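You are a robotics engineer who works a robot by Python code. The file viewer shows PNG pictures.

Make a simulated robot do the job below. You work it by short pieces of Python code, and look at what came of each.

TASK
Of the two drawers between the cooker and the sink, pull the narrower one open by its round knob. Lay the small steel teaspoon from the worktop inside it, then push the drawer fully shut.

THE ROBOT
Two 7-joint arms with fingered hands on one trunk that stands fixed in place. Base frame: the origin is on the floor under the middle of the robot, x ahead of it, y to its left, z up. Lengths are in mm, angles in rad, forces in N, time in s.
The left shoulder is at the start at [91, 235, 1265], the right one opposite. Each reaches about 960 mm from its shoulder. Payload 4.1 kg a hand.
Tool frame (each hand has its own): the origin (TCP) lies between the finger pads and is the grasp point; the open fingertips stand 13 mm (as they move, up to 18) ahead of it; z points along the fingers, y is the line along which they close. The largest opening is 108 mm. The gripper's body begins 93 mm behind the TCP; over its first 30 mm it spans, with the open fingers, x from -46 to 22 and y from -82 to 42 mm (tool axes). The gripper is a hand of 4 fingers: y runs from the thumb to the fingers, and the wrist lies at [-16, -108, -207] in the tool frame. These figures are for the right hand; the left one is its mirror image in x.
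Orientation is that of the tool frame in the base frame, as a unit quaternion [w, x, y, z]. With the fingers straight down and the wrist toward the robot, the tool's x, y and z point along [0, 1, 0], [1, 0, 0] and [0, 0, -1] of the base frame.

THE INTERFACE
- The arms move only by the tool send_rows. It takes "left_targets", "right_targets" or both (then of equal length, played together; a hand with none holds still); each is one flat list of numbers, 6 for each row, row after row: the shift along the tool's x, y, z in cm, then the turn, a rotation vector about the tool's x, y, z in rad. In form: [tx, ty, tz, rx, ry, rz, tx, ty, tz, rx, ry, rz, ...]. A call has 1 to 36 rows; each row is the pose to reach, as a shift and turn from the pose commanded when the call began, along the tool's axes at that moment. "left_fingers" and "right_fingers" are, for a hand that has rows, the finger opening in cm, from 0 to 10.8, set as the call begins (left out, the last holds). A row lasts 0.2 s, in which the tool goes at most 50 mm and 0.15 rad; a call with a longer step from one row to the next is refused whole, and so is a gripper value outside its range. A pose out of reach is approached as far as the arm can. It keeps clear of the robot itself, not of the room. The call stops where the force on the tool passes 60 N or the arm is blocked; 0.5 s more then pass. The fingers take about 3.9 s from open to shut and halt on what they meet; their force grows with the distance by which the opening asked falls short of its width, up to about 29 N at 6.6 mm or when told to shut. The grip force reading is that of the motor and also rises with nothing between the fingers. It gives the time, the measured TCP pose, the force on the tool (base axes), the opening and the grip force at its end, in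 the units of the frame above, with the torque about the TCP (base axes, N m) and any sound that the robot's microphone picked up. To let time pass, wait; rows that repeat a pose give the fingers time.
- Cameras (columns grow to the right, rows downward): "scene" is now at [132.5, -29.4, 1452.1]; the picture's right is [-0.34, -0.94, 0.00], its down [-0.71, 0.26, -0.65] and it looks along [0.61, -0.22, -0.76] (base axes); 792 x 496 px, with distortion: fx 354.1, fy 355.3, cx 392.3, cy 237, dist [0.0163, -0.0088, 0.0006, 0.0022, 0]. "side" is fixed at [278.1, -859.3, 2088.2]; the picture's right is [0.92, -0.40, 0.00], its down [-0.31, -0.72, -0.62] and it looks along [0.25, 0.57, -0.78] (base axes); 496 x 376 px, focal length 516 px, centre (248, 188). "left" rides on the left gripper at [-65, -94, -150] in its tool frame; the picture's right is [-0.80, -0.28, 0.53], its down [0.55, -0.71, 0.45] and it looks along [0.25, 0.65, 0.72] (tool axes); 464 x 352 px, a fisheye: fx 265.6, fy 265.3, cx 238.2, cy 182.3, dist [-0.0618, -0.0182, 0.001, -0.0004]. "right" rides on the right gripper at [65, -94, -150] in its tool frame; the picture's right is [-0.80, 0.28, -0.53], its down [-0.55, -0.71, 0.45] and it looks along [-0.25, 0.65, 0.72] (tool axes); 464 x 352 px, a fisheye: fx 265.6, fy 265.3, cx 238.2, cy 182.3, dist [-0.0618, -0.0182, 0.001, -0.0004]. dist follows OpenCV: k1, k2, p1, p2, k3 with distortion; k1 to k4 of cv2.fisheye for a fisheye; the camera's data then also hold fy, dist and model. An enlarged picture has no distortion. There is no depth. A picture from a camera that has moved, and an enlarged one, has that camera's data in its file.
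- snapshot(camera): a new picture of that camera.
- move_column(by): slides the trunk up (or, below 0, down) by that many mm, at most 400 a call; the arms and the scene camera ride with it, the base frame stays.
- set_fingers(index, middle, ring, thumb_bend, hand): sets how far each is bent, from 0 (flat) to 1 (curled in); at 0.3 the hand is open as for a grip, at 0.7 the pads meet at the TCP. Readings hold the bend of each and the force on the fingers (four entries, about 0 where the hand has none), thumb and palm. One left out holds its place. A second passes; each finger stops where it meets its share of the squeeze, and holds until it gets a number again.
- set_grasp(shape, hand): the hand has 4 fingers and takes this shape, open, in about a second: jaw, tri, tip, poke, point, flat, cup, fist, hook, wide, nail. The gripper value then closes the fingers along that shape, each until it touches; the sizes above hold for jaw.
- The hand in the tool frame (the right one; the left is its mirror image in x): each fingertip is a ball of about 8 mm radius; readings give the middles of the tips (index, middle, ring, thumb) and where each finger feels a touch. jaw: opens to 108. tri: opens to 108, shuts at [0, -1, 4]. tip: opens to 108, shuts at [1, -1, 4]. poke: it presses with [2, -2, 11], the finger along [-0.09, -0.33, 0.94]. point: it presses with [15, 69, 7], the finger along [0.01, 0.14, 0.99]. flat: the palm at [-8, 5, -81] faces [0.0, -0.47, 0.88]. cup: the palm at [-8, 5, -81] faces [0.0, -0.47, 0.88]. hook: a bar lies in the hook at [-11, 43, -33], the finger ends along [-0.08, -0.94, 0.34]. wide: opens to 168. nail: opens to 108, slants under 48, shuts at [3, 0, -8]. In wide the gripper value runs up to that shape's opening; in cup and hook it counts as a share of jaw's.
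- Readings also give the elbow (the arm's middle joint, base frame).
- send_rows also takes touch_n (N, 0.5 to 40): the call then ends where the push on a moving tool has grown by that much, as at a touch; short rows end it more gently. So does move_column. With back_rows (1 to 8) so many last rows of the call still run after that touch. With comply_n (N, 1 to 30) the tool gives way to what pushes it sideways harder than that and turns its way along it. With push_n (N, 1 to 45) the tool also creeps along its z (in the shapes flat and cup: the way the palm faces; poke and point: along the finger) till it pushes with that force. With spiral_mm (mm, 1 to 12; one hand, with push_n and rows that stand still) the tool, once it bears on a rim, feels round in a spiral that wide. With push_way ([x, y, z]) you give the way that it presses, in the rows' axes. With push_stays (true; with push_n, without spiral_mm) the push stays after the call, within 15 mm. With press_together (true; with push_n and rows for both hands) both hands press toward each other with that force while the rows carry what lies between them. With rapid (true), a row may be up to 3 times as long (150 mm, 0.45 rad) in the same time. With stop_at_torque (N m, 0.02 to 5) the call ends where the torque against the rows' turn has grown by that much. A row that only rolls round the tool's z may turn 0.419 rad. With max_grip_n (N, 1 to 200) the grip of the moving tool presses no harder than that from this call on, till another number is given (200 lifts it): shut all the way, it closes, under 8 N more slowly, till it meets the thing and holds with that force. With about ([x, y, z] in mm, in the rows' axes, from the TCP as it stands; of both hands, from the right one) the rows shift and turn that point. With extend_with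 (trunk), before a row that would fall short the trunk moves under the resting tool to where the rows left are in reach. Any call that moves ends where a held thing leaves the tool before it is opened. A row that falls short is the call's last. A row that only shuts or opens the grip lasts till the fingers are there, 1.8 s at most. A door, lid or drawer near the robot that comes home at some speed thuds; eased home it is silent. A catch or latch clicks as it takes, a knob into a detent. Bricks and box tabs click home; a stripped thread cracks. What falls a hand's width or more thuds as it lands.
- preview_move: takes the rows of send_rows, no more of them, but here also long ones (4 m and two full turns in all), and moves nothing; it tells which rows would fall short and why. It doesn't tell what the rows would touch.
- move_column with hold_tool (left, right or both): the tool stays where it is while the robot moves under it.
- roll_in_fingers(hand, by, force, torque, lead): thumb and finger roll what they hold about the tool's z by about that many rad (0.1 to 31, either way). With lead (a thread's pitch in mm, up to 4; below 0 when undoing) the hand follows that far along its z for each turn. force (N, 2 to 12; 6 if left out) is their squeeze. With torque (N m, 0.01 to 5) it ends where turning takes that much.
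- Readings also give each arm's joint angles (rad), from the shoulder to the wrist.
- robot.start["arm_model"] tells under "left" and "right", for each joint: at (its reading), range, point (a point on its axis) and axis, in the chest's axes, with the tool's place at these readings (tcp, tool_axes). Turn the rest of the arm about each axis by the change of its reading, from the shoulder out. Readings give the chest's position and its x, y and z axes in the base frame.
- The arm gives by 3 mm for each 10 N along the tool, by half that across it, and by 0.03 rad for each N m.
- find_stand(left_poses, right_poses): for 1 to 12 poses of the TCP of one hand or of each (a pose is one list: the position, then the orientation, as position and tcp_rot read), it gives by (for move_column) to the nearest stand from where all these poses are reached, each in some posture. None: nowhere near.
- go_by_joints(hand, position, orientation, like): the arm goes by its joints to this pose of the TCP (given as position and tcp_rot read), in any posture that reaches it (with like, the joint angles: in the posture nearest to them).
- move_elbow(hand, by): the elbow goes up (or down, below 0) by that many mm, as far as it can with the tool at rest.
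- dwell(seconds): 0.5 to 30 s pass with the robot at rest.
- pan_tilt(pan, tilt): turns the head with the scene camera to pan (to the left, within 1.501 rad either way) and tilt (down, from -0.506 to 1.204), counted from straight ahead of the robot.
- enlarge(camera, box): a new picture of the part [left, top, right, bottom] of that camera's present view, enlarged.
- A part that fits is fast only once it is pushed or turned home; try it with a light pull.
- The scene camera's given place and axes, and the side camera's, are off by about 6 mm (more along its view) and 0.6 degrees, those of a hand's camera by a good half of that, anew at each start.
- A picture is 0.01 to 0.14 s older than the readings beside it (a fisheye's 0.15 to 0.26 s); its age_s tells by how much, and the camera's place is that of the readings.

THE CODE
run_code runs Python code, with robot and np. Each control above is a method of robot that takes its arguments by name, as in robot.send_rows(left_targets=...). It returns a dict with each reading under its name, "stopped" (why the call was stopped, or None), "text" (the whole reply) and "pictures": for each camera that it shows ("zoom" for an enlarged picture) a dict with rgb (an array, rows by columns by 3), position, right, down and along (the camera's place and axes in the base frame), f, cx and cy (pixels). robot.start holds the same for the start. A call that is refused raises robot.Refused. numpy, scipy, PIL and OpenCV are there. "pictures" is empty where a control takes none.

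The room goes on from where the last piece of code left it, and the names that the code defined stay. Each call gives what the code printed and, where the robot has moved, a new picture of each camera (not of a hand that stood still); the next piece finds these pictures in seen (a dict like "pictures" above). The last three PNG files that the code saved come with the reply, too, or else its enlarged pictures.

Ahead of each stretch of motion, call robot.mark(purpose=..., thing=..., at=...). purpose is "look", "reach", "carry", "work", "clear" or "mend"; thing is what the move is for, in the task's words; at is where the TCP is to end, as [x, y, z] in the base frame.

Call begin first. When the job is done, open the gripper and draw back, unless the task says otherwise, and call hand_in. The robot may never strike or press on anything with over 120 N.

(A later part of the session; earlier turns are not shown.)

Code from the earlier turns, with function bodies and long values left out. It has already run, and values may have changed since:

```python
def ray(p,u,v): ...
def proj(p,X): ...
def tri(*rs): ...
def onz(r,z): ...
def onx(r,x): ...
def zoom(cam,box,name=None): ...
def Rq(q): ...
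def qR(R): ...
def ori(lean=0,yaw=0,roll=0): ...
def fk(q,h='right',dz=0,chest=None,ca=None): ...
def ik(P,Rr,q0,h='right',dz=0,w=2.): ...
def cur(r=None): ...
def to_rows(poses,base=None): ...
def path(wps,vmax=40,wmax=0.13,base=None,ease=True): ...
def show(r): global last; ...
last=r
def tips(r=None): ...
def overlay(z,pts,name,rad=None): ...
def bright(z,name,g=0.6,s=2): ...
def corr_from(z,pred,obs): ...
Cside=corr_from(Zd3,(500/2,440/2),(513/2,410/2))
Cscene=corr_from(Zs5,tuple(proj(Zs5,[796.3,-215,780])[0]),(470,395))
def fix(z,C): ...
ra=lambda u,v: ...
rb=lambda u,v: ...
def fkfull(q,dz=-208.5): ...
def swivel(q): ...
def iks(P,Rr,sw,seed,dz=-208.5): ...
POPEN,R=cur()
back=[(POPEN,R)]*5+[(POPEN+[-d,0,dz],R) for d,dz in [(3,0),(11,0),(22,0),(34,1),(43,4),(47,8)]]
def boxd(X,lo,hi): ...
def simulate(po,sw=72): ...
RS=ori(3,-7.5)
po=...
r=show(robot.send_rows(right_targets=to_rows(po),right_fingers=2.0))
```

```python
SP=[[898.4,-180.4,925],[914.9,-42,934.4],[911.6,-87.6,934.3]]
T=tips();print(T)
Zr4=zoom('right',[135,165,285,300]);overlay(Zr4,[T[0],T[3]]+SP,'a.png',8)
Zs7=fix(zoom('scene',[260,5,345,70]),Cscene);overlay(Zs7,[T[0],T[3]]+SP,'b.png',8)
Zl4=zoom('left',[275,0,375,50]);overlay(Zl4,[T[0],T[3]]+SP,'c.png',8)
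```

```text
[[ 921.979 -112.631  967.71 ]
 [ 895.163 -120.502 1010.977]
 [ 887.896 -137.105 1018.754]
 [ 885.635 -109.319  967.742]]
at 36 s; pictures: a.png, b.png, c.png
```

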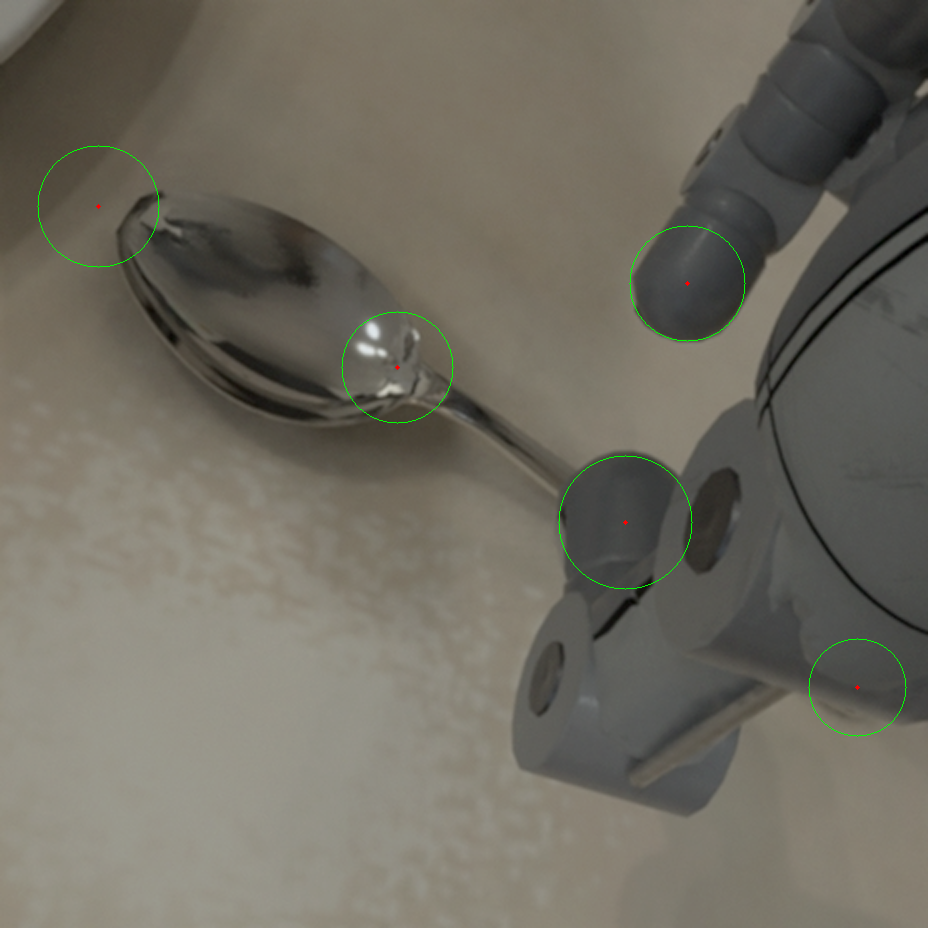

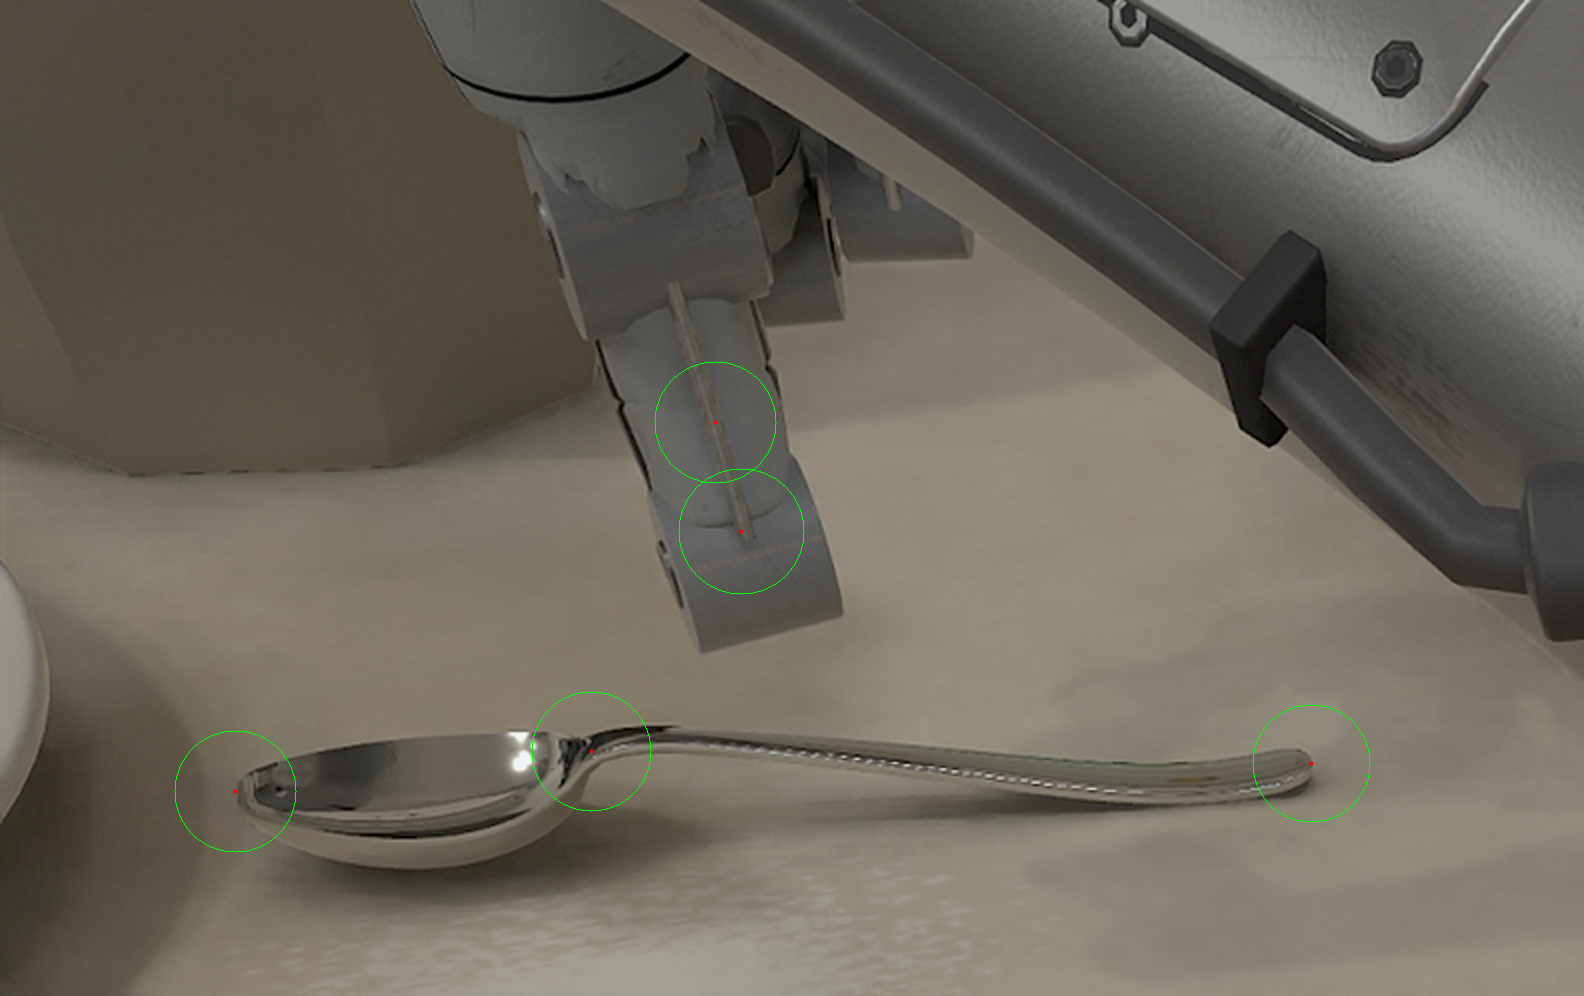

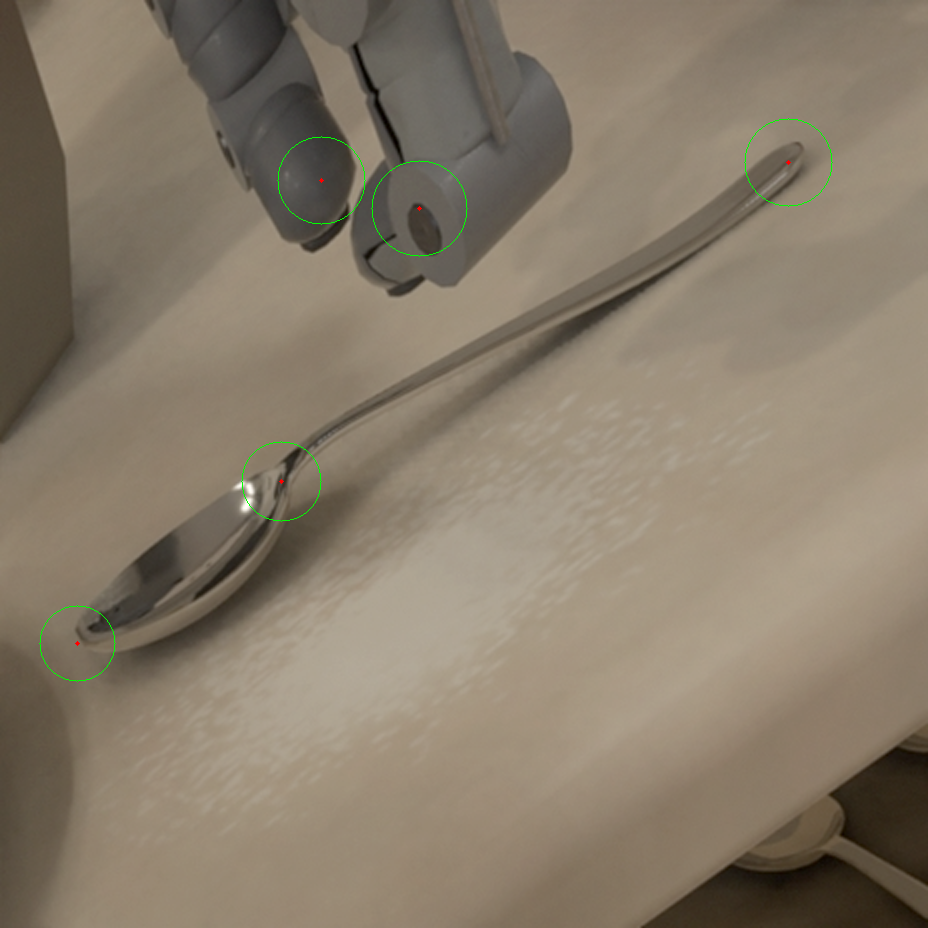

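```python
Zd7=fix(zoom('side',[305,135,385,205]),Cside);overlay(Zd7,[T[0],T[3]]+SP,'d.png',8)
```

```text
at 36 s; pictures: d.png
```

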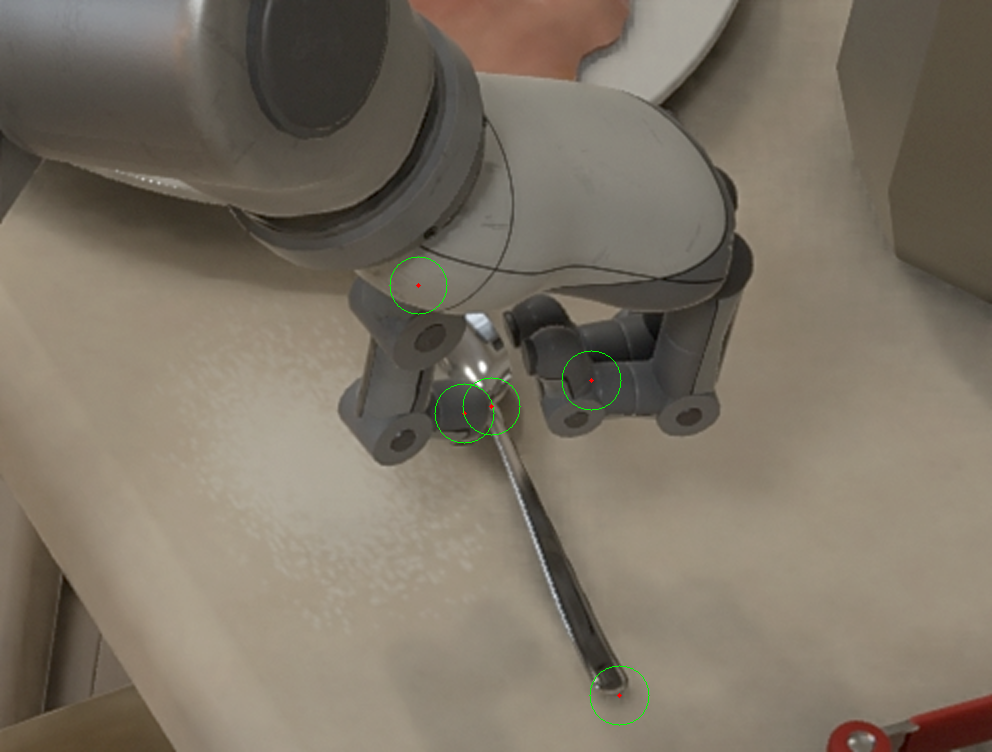

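```python
L4=fix(Zl4,corr_from(Zl4,(370/2,194/2),(352/2,215/2)))
n1=tri(ray(Zr4,425/2,384/2),ray(L4,290/2,468/2),ray(Zd7,492/2,404/2));print('neck',n1)
print('neck r+side',tri(ray(Zr4,425/2,384/2),ray(Zd7,492/2,404/2)), 'r+scene',tri(ray(Zr4,425/2,384/2),ray(Zs7,591/2,750/2)))
print('tip',tri(ray(Zr4,136/2,208/2),ray(L4,80/2,634/2)),tri(ray(Zr4,136/2,208/2),ray(Zs7,238/2,790/2)))
print('end',tri(ray(L4,800/2,146/2),ray(Zd7,614/2,692/2)))
for z in (928,931,934): print(z,onz(ray(Zr4,136/2,208/2),z),onz(ray(Zr4,425/2,384/2),z),onz(ray(Zr4,562/2,480/2),z))
# thumb joints in tool frame
P,R=cur()
for nm,X in (('thumb IP side',tri(ray(Zr4,548/2,678/2),ray(L4,426/2,229/2))),):
    print(nm,X,R.inv().apply(X[0]-P))
o,d=ray(Zr4,713/2,520/2);o=R.inv().apply(o-P);d=R.inv().apply(d)
for x in (14,17,20): print('thumb MCP',o+d*(x-o[0])/d[0])
```

```text
neck (array([908.687, -91.012, 938.448]), [0.3, 1.5, 1.5])
neck r+side (array([908.841, -90.519, 939.268]), [0.7, 0.7]) r+scene (array([909.249, -89.332, 936.179]), [2.0, 2.0])
tip (array([916.132, -46.601, 935.704]), [0.4, 0.4]) (array([917.419, -44.431, 933.629]), [2.0, 2.0])
end (array([ 893.955, -182.721,  929.992]), [1.1, 1.1])
928 [921.06  -46.901 928.   ] [914.615 -94.337 928.   ] [ 909.337 -119.376  928.   ]
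931 [919.198 -46.658 931.   ] [912.861 -93.294 931.   ] [ 907.673 -117.91   931.   ]
934 [917.335 -46.415 934.   ] [911.108 -92.25  934.   ] [ 906.009 -116.444  934.   ]
thumb IP side (array([861.874, -99.76 , 975.311]), [0.6, 0.6]) [  6.855 -41.696 -17.455]
thumb MCP [ 14.    -37.74  -54.403]
thumb MCP [ 17.    -41.042 -60.059]
thumb MCP [ 20.    -44.344 -65.716]
at 36 s; pictures: none, as the robot has not moved
```

```python
robot.mark(purpose='reach',thing='small steel teaspoon',at=[906,-112.5,926])
po=path([([905.8,-112.5,942],RS),([906,-112.5,931],RS)],vmax=10)
r=show(robot.send_rows(right_targets=to_rows(po)))
r=show(robot.send_rows(right_targets=[0]*6*4,push_n=3))
print(tips())
```

```text
stopped: None
time: 36.7
right_position: [906.6, -110.2, 932.2]
right_tcp_rot: [0.02, 0.751, 0.66, 0.018]
right_force: [0.2, 0.0, -0.3]
right_moment: [0.0, 0.02, 0.01]
right_width: 19.9
right_finger_force: 0.0
right_shape: nail
right_bend: [0.71, 0.93, 0.95, 0.3]
right_finger forces: [0.1, 0.0, 0.0, 0.0, 0.0, 0.0]
right_fingertips: [[2.4, 19.1, -6.5], [-9.4, -4.0, -51.0], [-26.9, -8.5, -58.9], [0.7, -17.3, -8.5]]
right_joint angles: [1.461, 0.33, -0.785, 0.778, 0.667, -1.309, 0.766]
right_elbow: [472.9, -228.6, 1035.7]
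right joints allow a turn about the tool's z of: [0.349, -0.698]
trunk travel left (down, up): [-547.0, 393.0]
chest position: [5.6, 0.2, 1038.6]
stopped: None
time: 37.8
right_position: [905.6, -110.7, 926.1]
right_tcp_rot: [0.02, 0.751, 0.66, 0.018]
right_force: [0.0, 0.2, -0.1]
right_mean force: [0.01, 0.11, 0.22]
right_moment: [-0.02, 0.01, -0.01]
right_width: 19.9
right_finger_force: 0.1
right_shape: nail
right_bend: [0.71, 0.93, 0.95, 0.3]
right_finger forces: [0.1, 0.0, 0.0, 0.0, 0.0, 0.1]
right_fingertips: [[2.4, 19.1, -6.5], [-9.4, -4.0, -51.0], [-26.9, -8.5, -58.9], [0.7, -17.3, -8.5]]
right_joint angles: [1.45, 0.33, -0.785, 0.782, 0.661, -1.304, 0.77]
right_elbow: [475.5, -230.3, 1031.0]
right joints allow a turn about the tool's z of: [0.349, -0.698]
trunk travel left (down, up): [-547.0, 393.0]
chest position: [5.6, 0.1, 1038.6]
[[ 924.475 -110.729  933.619]
 [ 897.707 -119.189  976.805]
 [ 890.581 -135.917  984.44 ]
 [ 888.104 -107.733  933.658]]
at 38 s; pictures: scene, right, side
```

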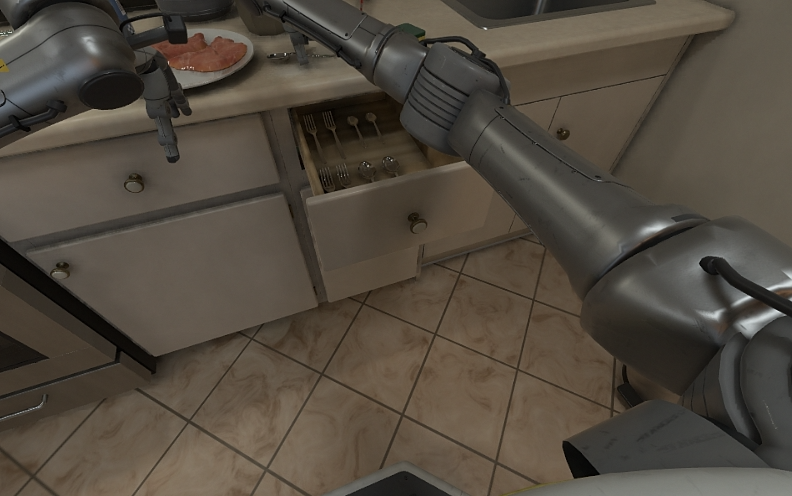

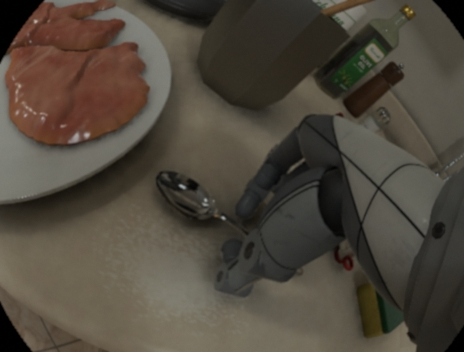

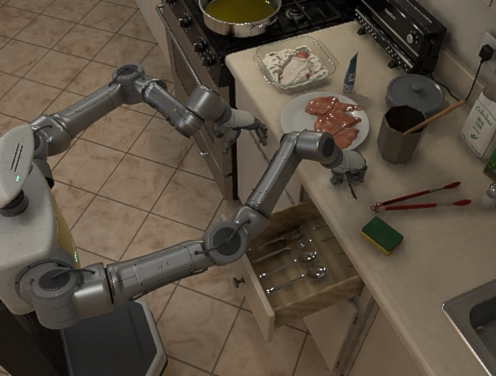

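```python
T=tips()
Zr5=zoom('right',[145,155,285,290]);overlay(Zr5,[T[0],T[3],(T[0]+T[3])/2],'a.png')
Zl5=zoom('left',[285,0,365,45]);bright(Zl5,'b.png')
Zd8=fix(zoom('side',[315,145,375,205]),Cside);overlay(Zd8,[T[0],T[3]],'c.png')
```

```text
at 38 s; pictures: a.png, b.png, c.png
```

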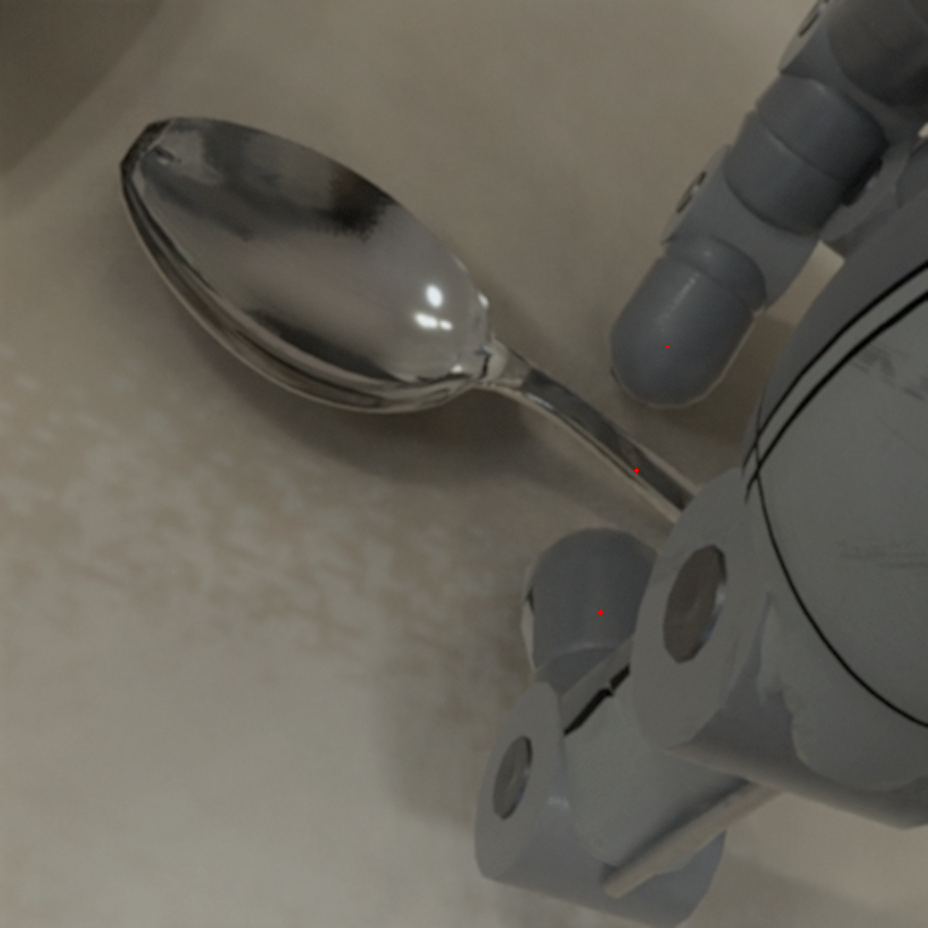

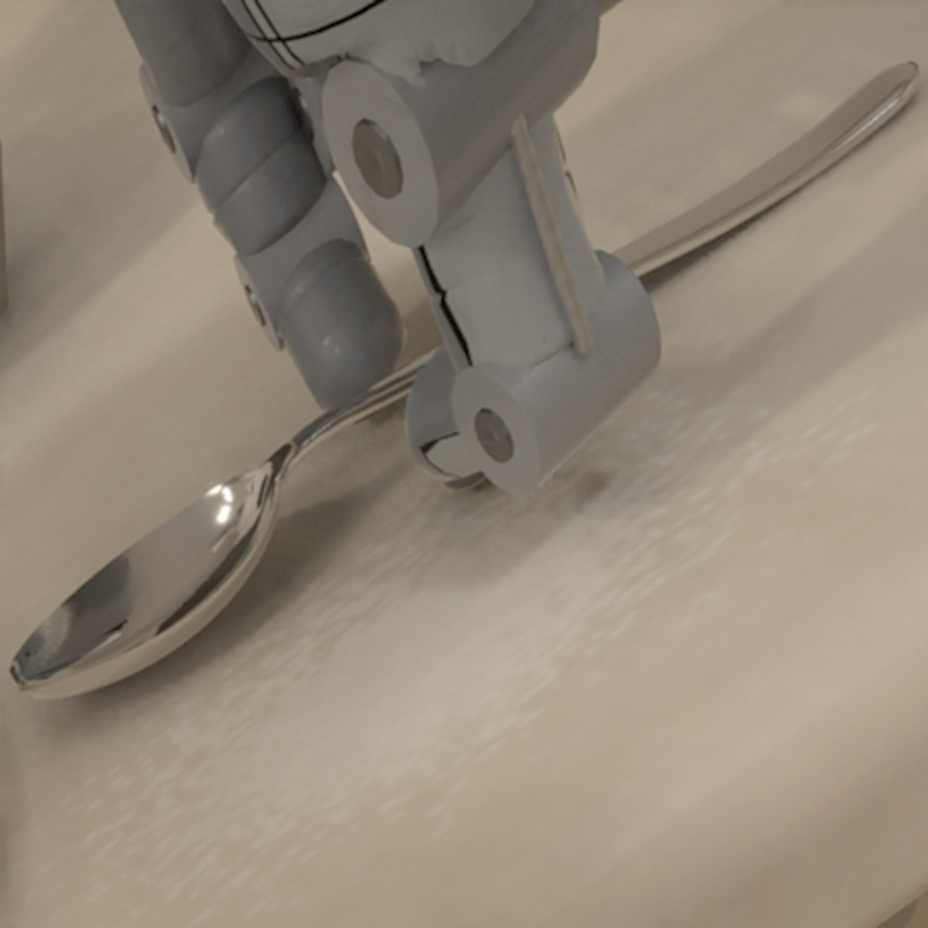

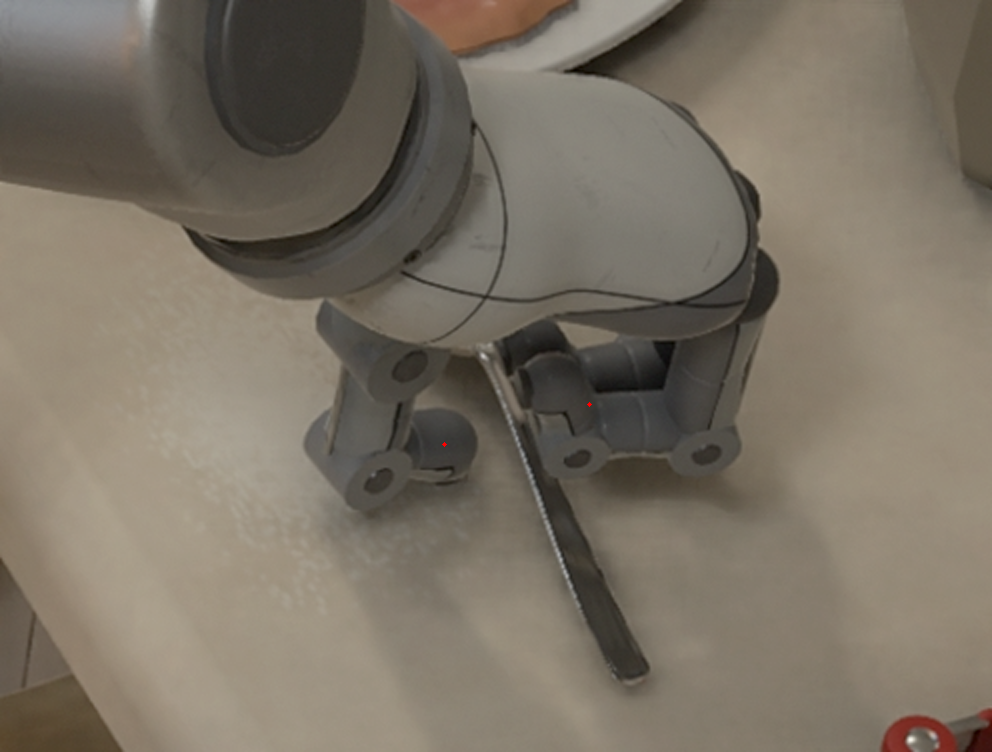

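```python
print('neck',tri(ray(Zr4,425/2,384/2),ray(Zr5,497/2,362/2)))
print('tip',tri(ray(Zr4,136/2,208/2),ray(Zr5,140/2,141/2)))
o,d1=ray(Zr4,470/2,410/2);_,d2=ray(Zr4,562/2,480/2);n=np.cross(d1,d2)
o2,d=ray(Zr5,636/2,472/2);print('handle',o2+d*((o-o2)@n)/(d@n))
o,d1=ray(Zd8,500/2,385/2);_,d2=ray(Zd8,555/2,510/2);n=np.cross(d1,d2);print('handle w/ side',o2+d*((o-o2)@n)/(d@n))
```

```text
neck (array([916.882, -94.139, 924.992]), [1.3, 1.3])
tip (array([922.491, -46.043, 925.574]), [1.1, 1.1])
handle [ 916.269 -117.557  918.499]
handle w/ side [ 906.986 -109.963  932.267]
at 38 s; pictures: none, as the robot has not moved
```

```python
P,R=cur()
robot.mark(purpose='reach',thing='small steel teaspoon',at=[float(x) for x in P])
r=show(robot.send_rows(right_targets=[0]*6*7,right_fingers=0,max_grip_n=6,push_n=3))
Zr6=zoom('right',[145,155,285,290]);bright(Zr6,'a.png')
Zl6=zoom('left',[285,0,365,45]);bright(Zl6,'b.png')
```

```text
stopped: None
time: 41.3
right_position: [906.7, -109.9, 923.8]
right_tcp_rot: [0.021, 0.75, 0.661, 0.019]
right_force: [0.6, 1.2, 3.5]
right_mean force: [0.54, 0.64, 3.5]
right_moment: [0.02, 0.0, -0.04]
right_width: 1.2
right_finger_force: 6.3
right_shape: nail
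right_bend: [0.74, 1.0, 1.0, 0.31]
right_finger forces: [0.0, 0.0, 0.0, 0.0, 0.0, 0.0]
right_fingertips: [[4.0, 5.5, -8.9], [-9.3, -2.6, -62.5], [-26.6, -3.7, -70.9], [3.5, -7.4, -9.7]]
right_joint angles: [1.449, 0.328, -0.785, 0.777, 0.66, -1.297, 0.77]
right_elbow: [478.8, -231.3, 1031.5]
right joints allow a turn about the tool's z of: [0.349, -0.698]
trunk travel left (down, up): [-547.0, 393.0]
chest position: [5.2, 0.2, 1038.6]
at 41 s; pictures: scene, right, side, a.png, b.png
```

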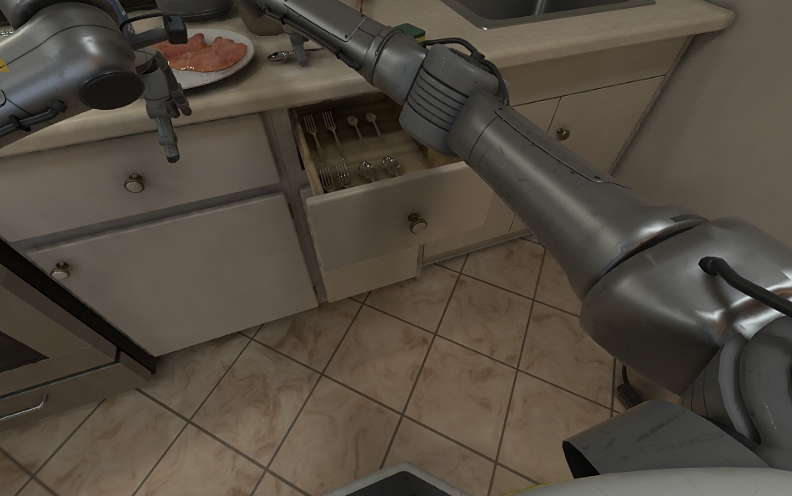

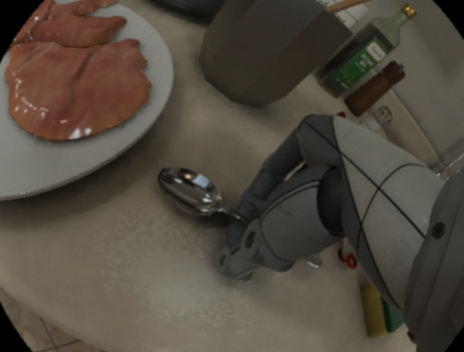

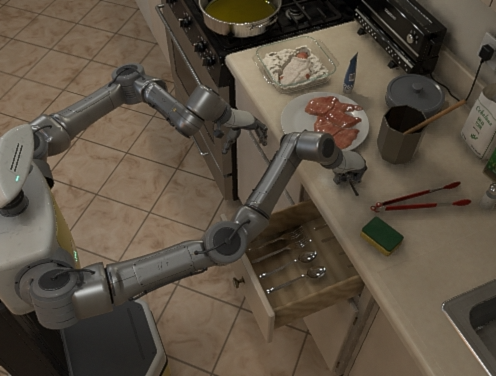

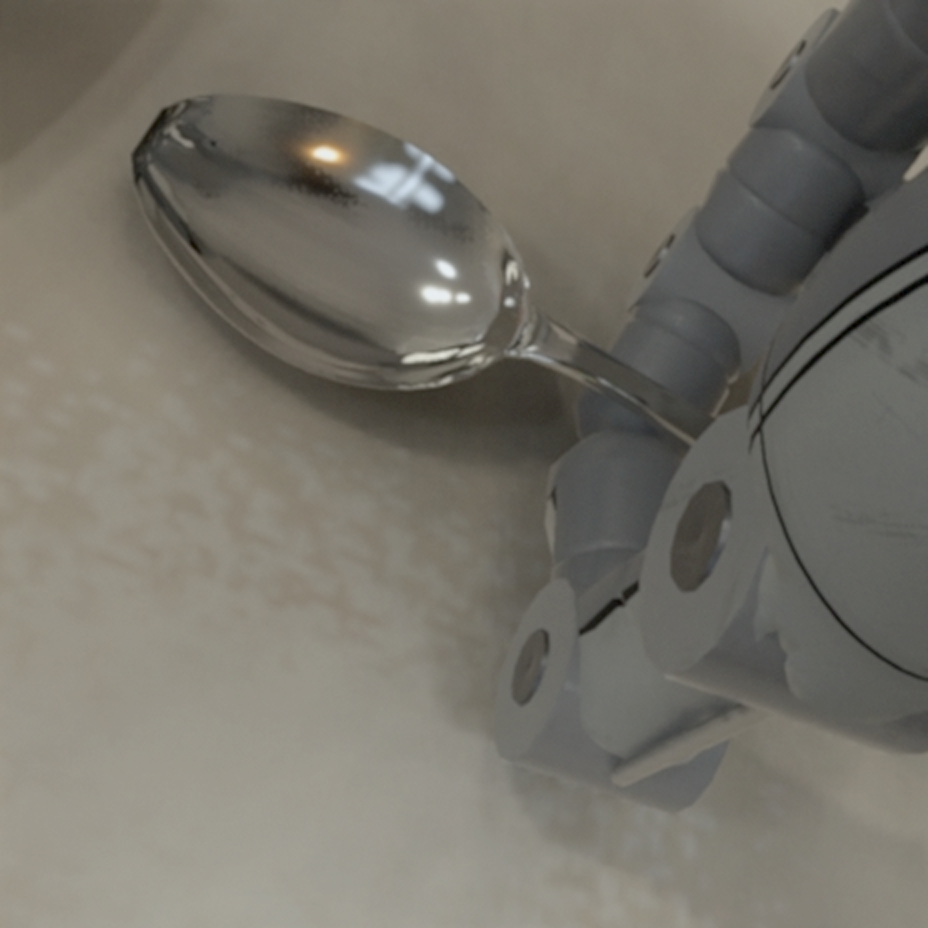

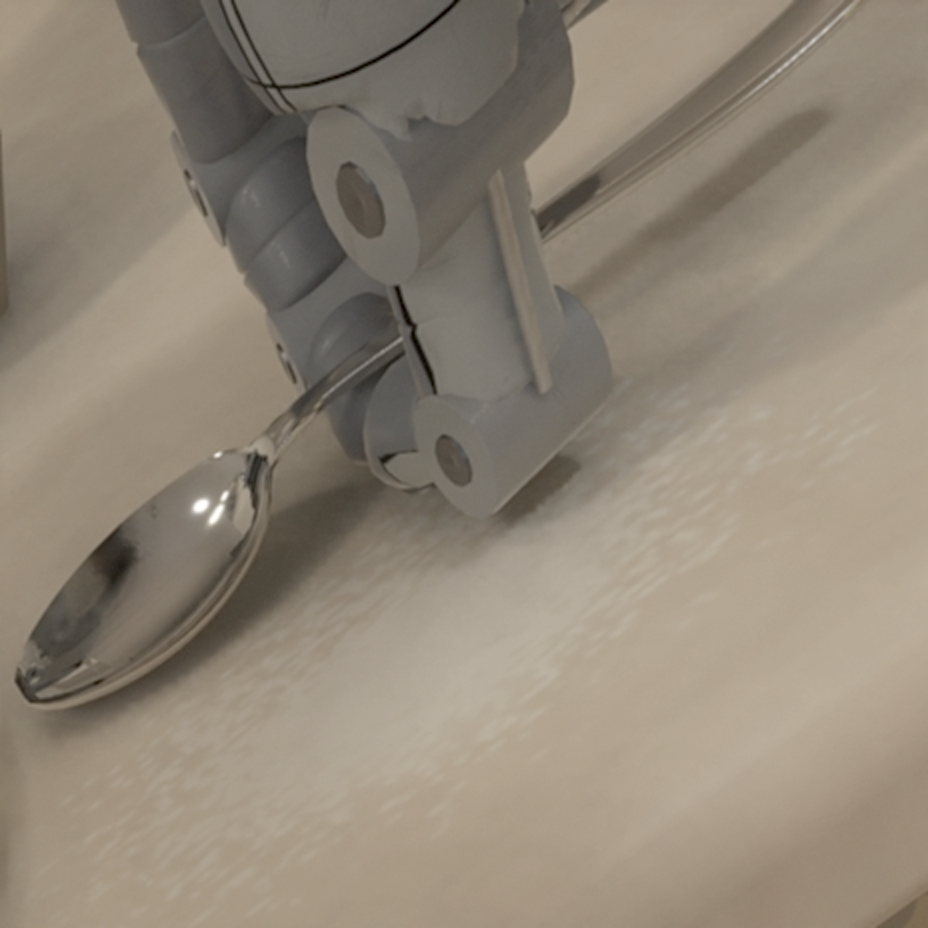

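```python
P,R=cur()
robot.mark(purpose='mend',thing='small steel teaspoon',at=[903,-132,925])
r=show(robot.send_rows(right_targets=to_rows([(P+[0,0,z],R) for z in (1,2,3,3.5,3.5)]),right_fingers=1.8))
T=tips();print(T)
Zr7=zoom('right',[145,155,345,300]);overlay(Zr7,[T[0],T[3],(T[0]+T[3])/2],'a.png')
Zl7=zoom('left',[285,0,365,45]);bright(Zl7,'b.png')
Zd9=fix(zoom('side',[315,145,375,205]),Cside);overlay(Zd9,[T[0],T[3]],'c.png')
```

```text
stopped: None
time: 42.8
right_position: [906.1, -109.3, 924.8]
right_tcp_rot: [0.02, 0.75, 0.66, 0.018]
right_force: [0.3, -0.3, -0.7]
right_moment: [0.0, 0.02, 0.01]
right_width: 15.1
right_finger_force: 0.1
right_shape: nail
right_bend: [0.72, 0.95, 0.97, 0.31]
right_finger forces: [0.0, 0.0, 0.0, 0.1, 0.0, 0.1]
right_fingertips: [[2.8, 14.0, -8.6], [-8.9, -5.3, -54.0], [-27.4, -7.6, -62.0], [2.3, -12.8, -9.5]]
right_joint angles: [1.454, 0.325, -0.785, 0.768, 0.663, -1.297, 0.764]
right_elbow: [474.1, -226.9, 1036.1]
right joints allow a turn about the tool's z of: [0.349, -0.698]
trunk travel left (down, up): [-547.0, 393.0]
chest position: [5.7, 0.0, 1038.6]
[[ 919.862 -108.247  934.143]
 [ 896.832 -117.117  978.431]
 [ 891.775 -135.125  986.285]
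 [ 893.207 -105.334  933.599]]
at 43 s; pictures: scene, right, side, a.png, b.png, c.png
```

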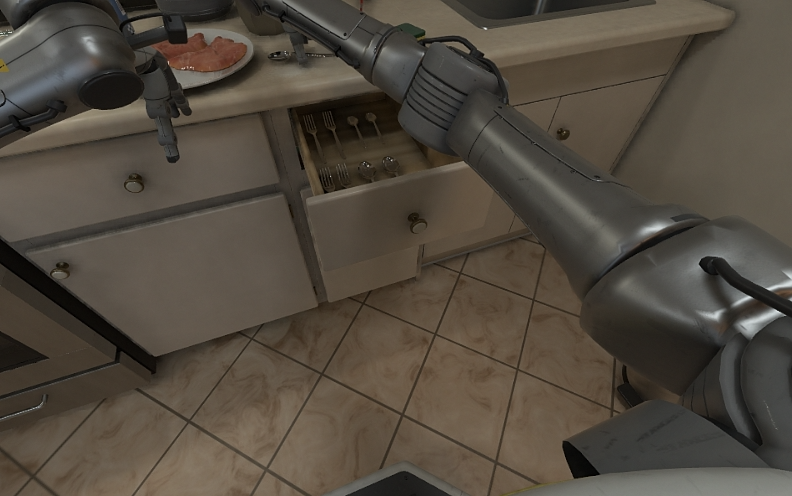

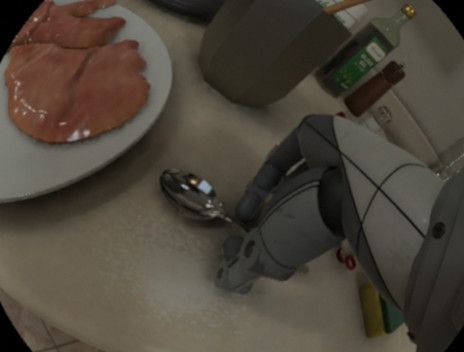

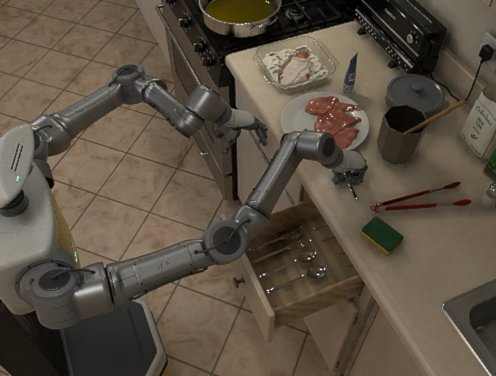

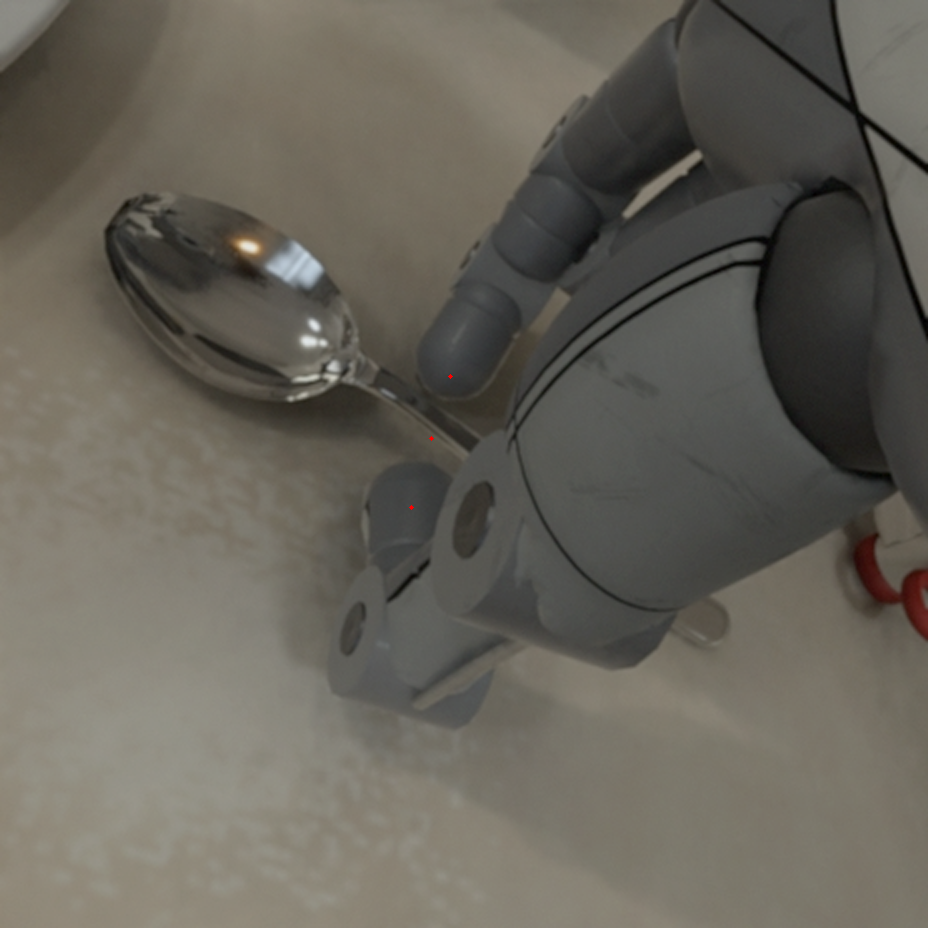

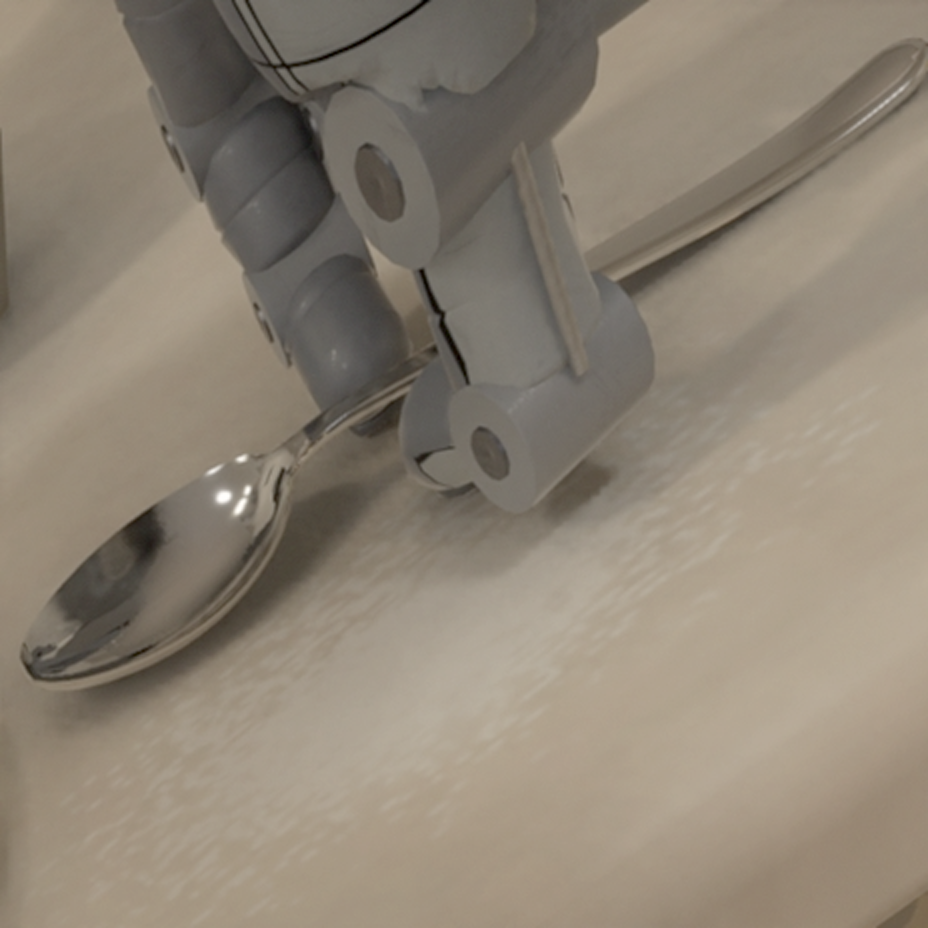

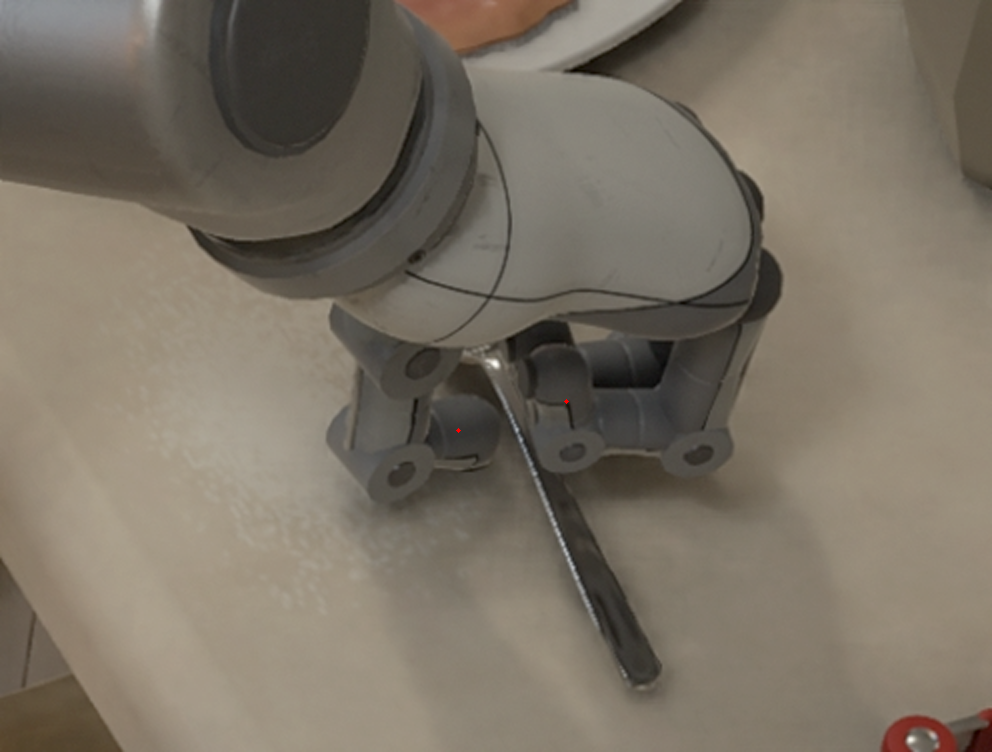

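```python
a=np.array([914.9,-42,0]);b=np.array([898.4,-180.4,0]);u=(b-a)/np.linalg.norm(b-a);n=np.array([-u[1],u[0],0])
def onpl(rr,off=0): o,d=rr;return o+d*((a+n*off-o)@n)/(d@n)
# centre of silhouette along the handle in the earlier scene enlargement
for px in [(591,752),(660,740),(740,746),(820,754),(900,762),(980,771),(1060,779),(1140,783),(1220,782),(1290,771)]:
    X=onpl(ray(Zs7,px[0]/2,px[1]/2));print(px,X.round(1),'s',round((X-a)@u,1))
print('underside at contact',onpl(ray(Zs7,1160/2,803/2),-4))
s=robot.snapshot(camera='side');print(s['text'])
Zd10=fix(zoom('side',[325,160,367,205]),Cside);bright(Zd10,'a.png')
print('px per mm (2x)',2*Zd10['f']/((np.array([903,-140,930])-Zd10['position'])@Zd10['along']))
Zl8=zoom('left',[285,0,365,45]);bright(Zl8,'b.png')
Zr8=zoom('right',[145,155,345,300]);bright(Zr8,'c.png')
```

```text
(591, 752) [909.5 -87.4 935. ] s 45.7
(660, 740) [908.4 -96.4 935.7] s 54.8
(740, 746) [ 907.2 -106.4  934. ] s 64.9
(820, 754) [ 906.  -116.4  932.1] s 75.0
(900, 762) [ 904.8 -126.5  930.1] s 85.1
(980, 771) [ 903.6 -136.7  928. ] s 95.4
(1060, 779) [ 902.4 -147.   926. ] s 105.7
(1140, 783) [ 901.1 -157.4  924.5] s 116.2
(1220, 782) [ 899.9 -168.   923.7] s 126.9
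(1290, 771) [ 898.7 -177.5  924.2] s 136.5
underside at contact [ 896.921 -159.016  923.363]
taken
px per mm (2x) 5.868748973865505
at 43 s; pictures: a.png, b.png, c.png
```

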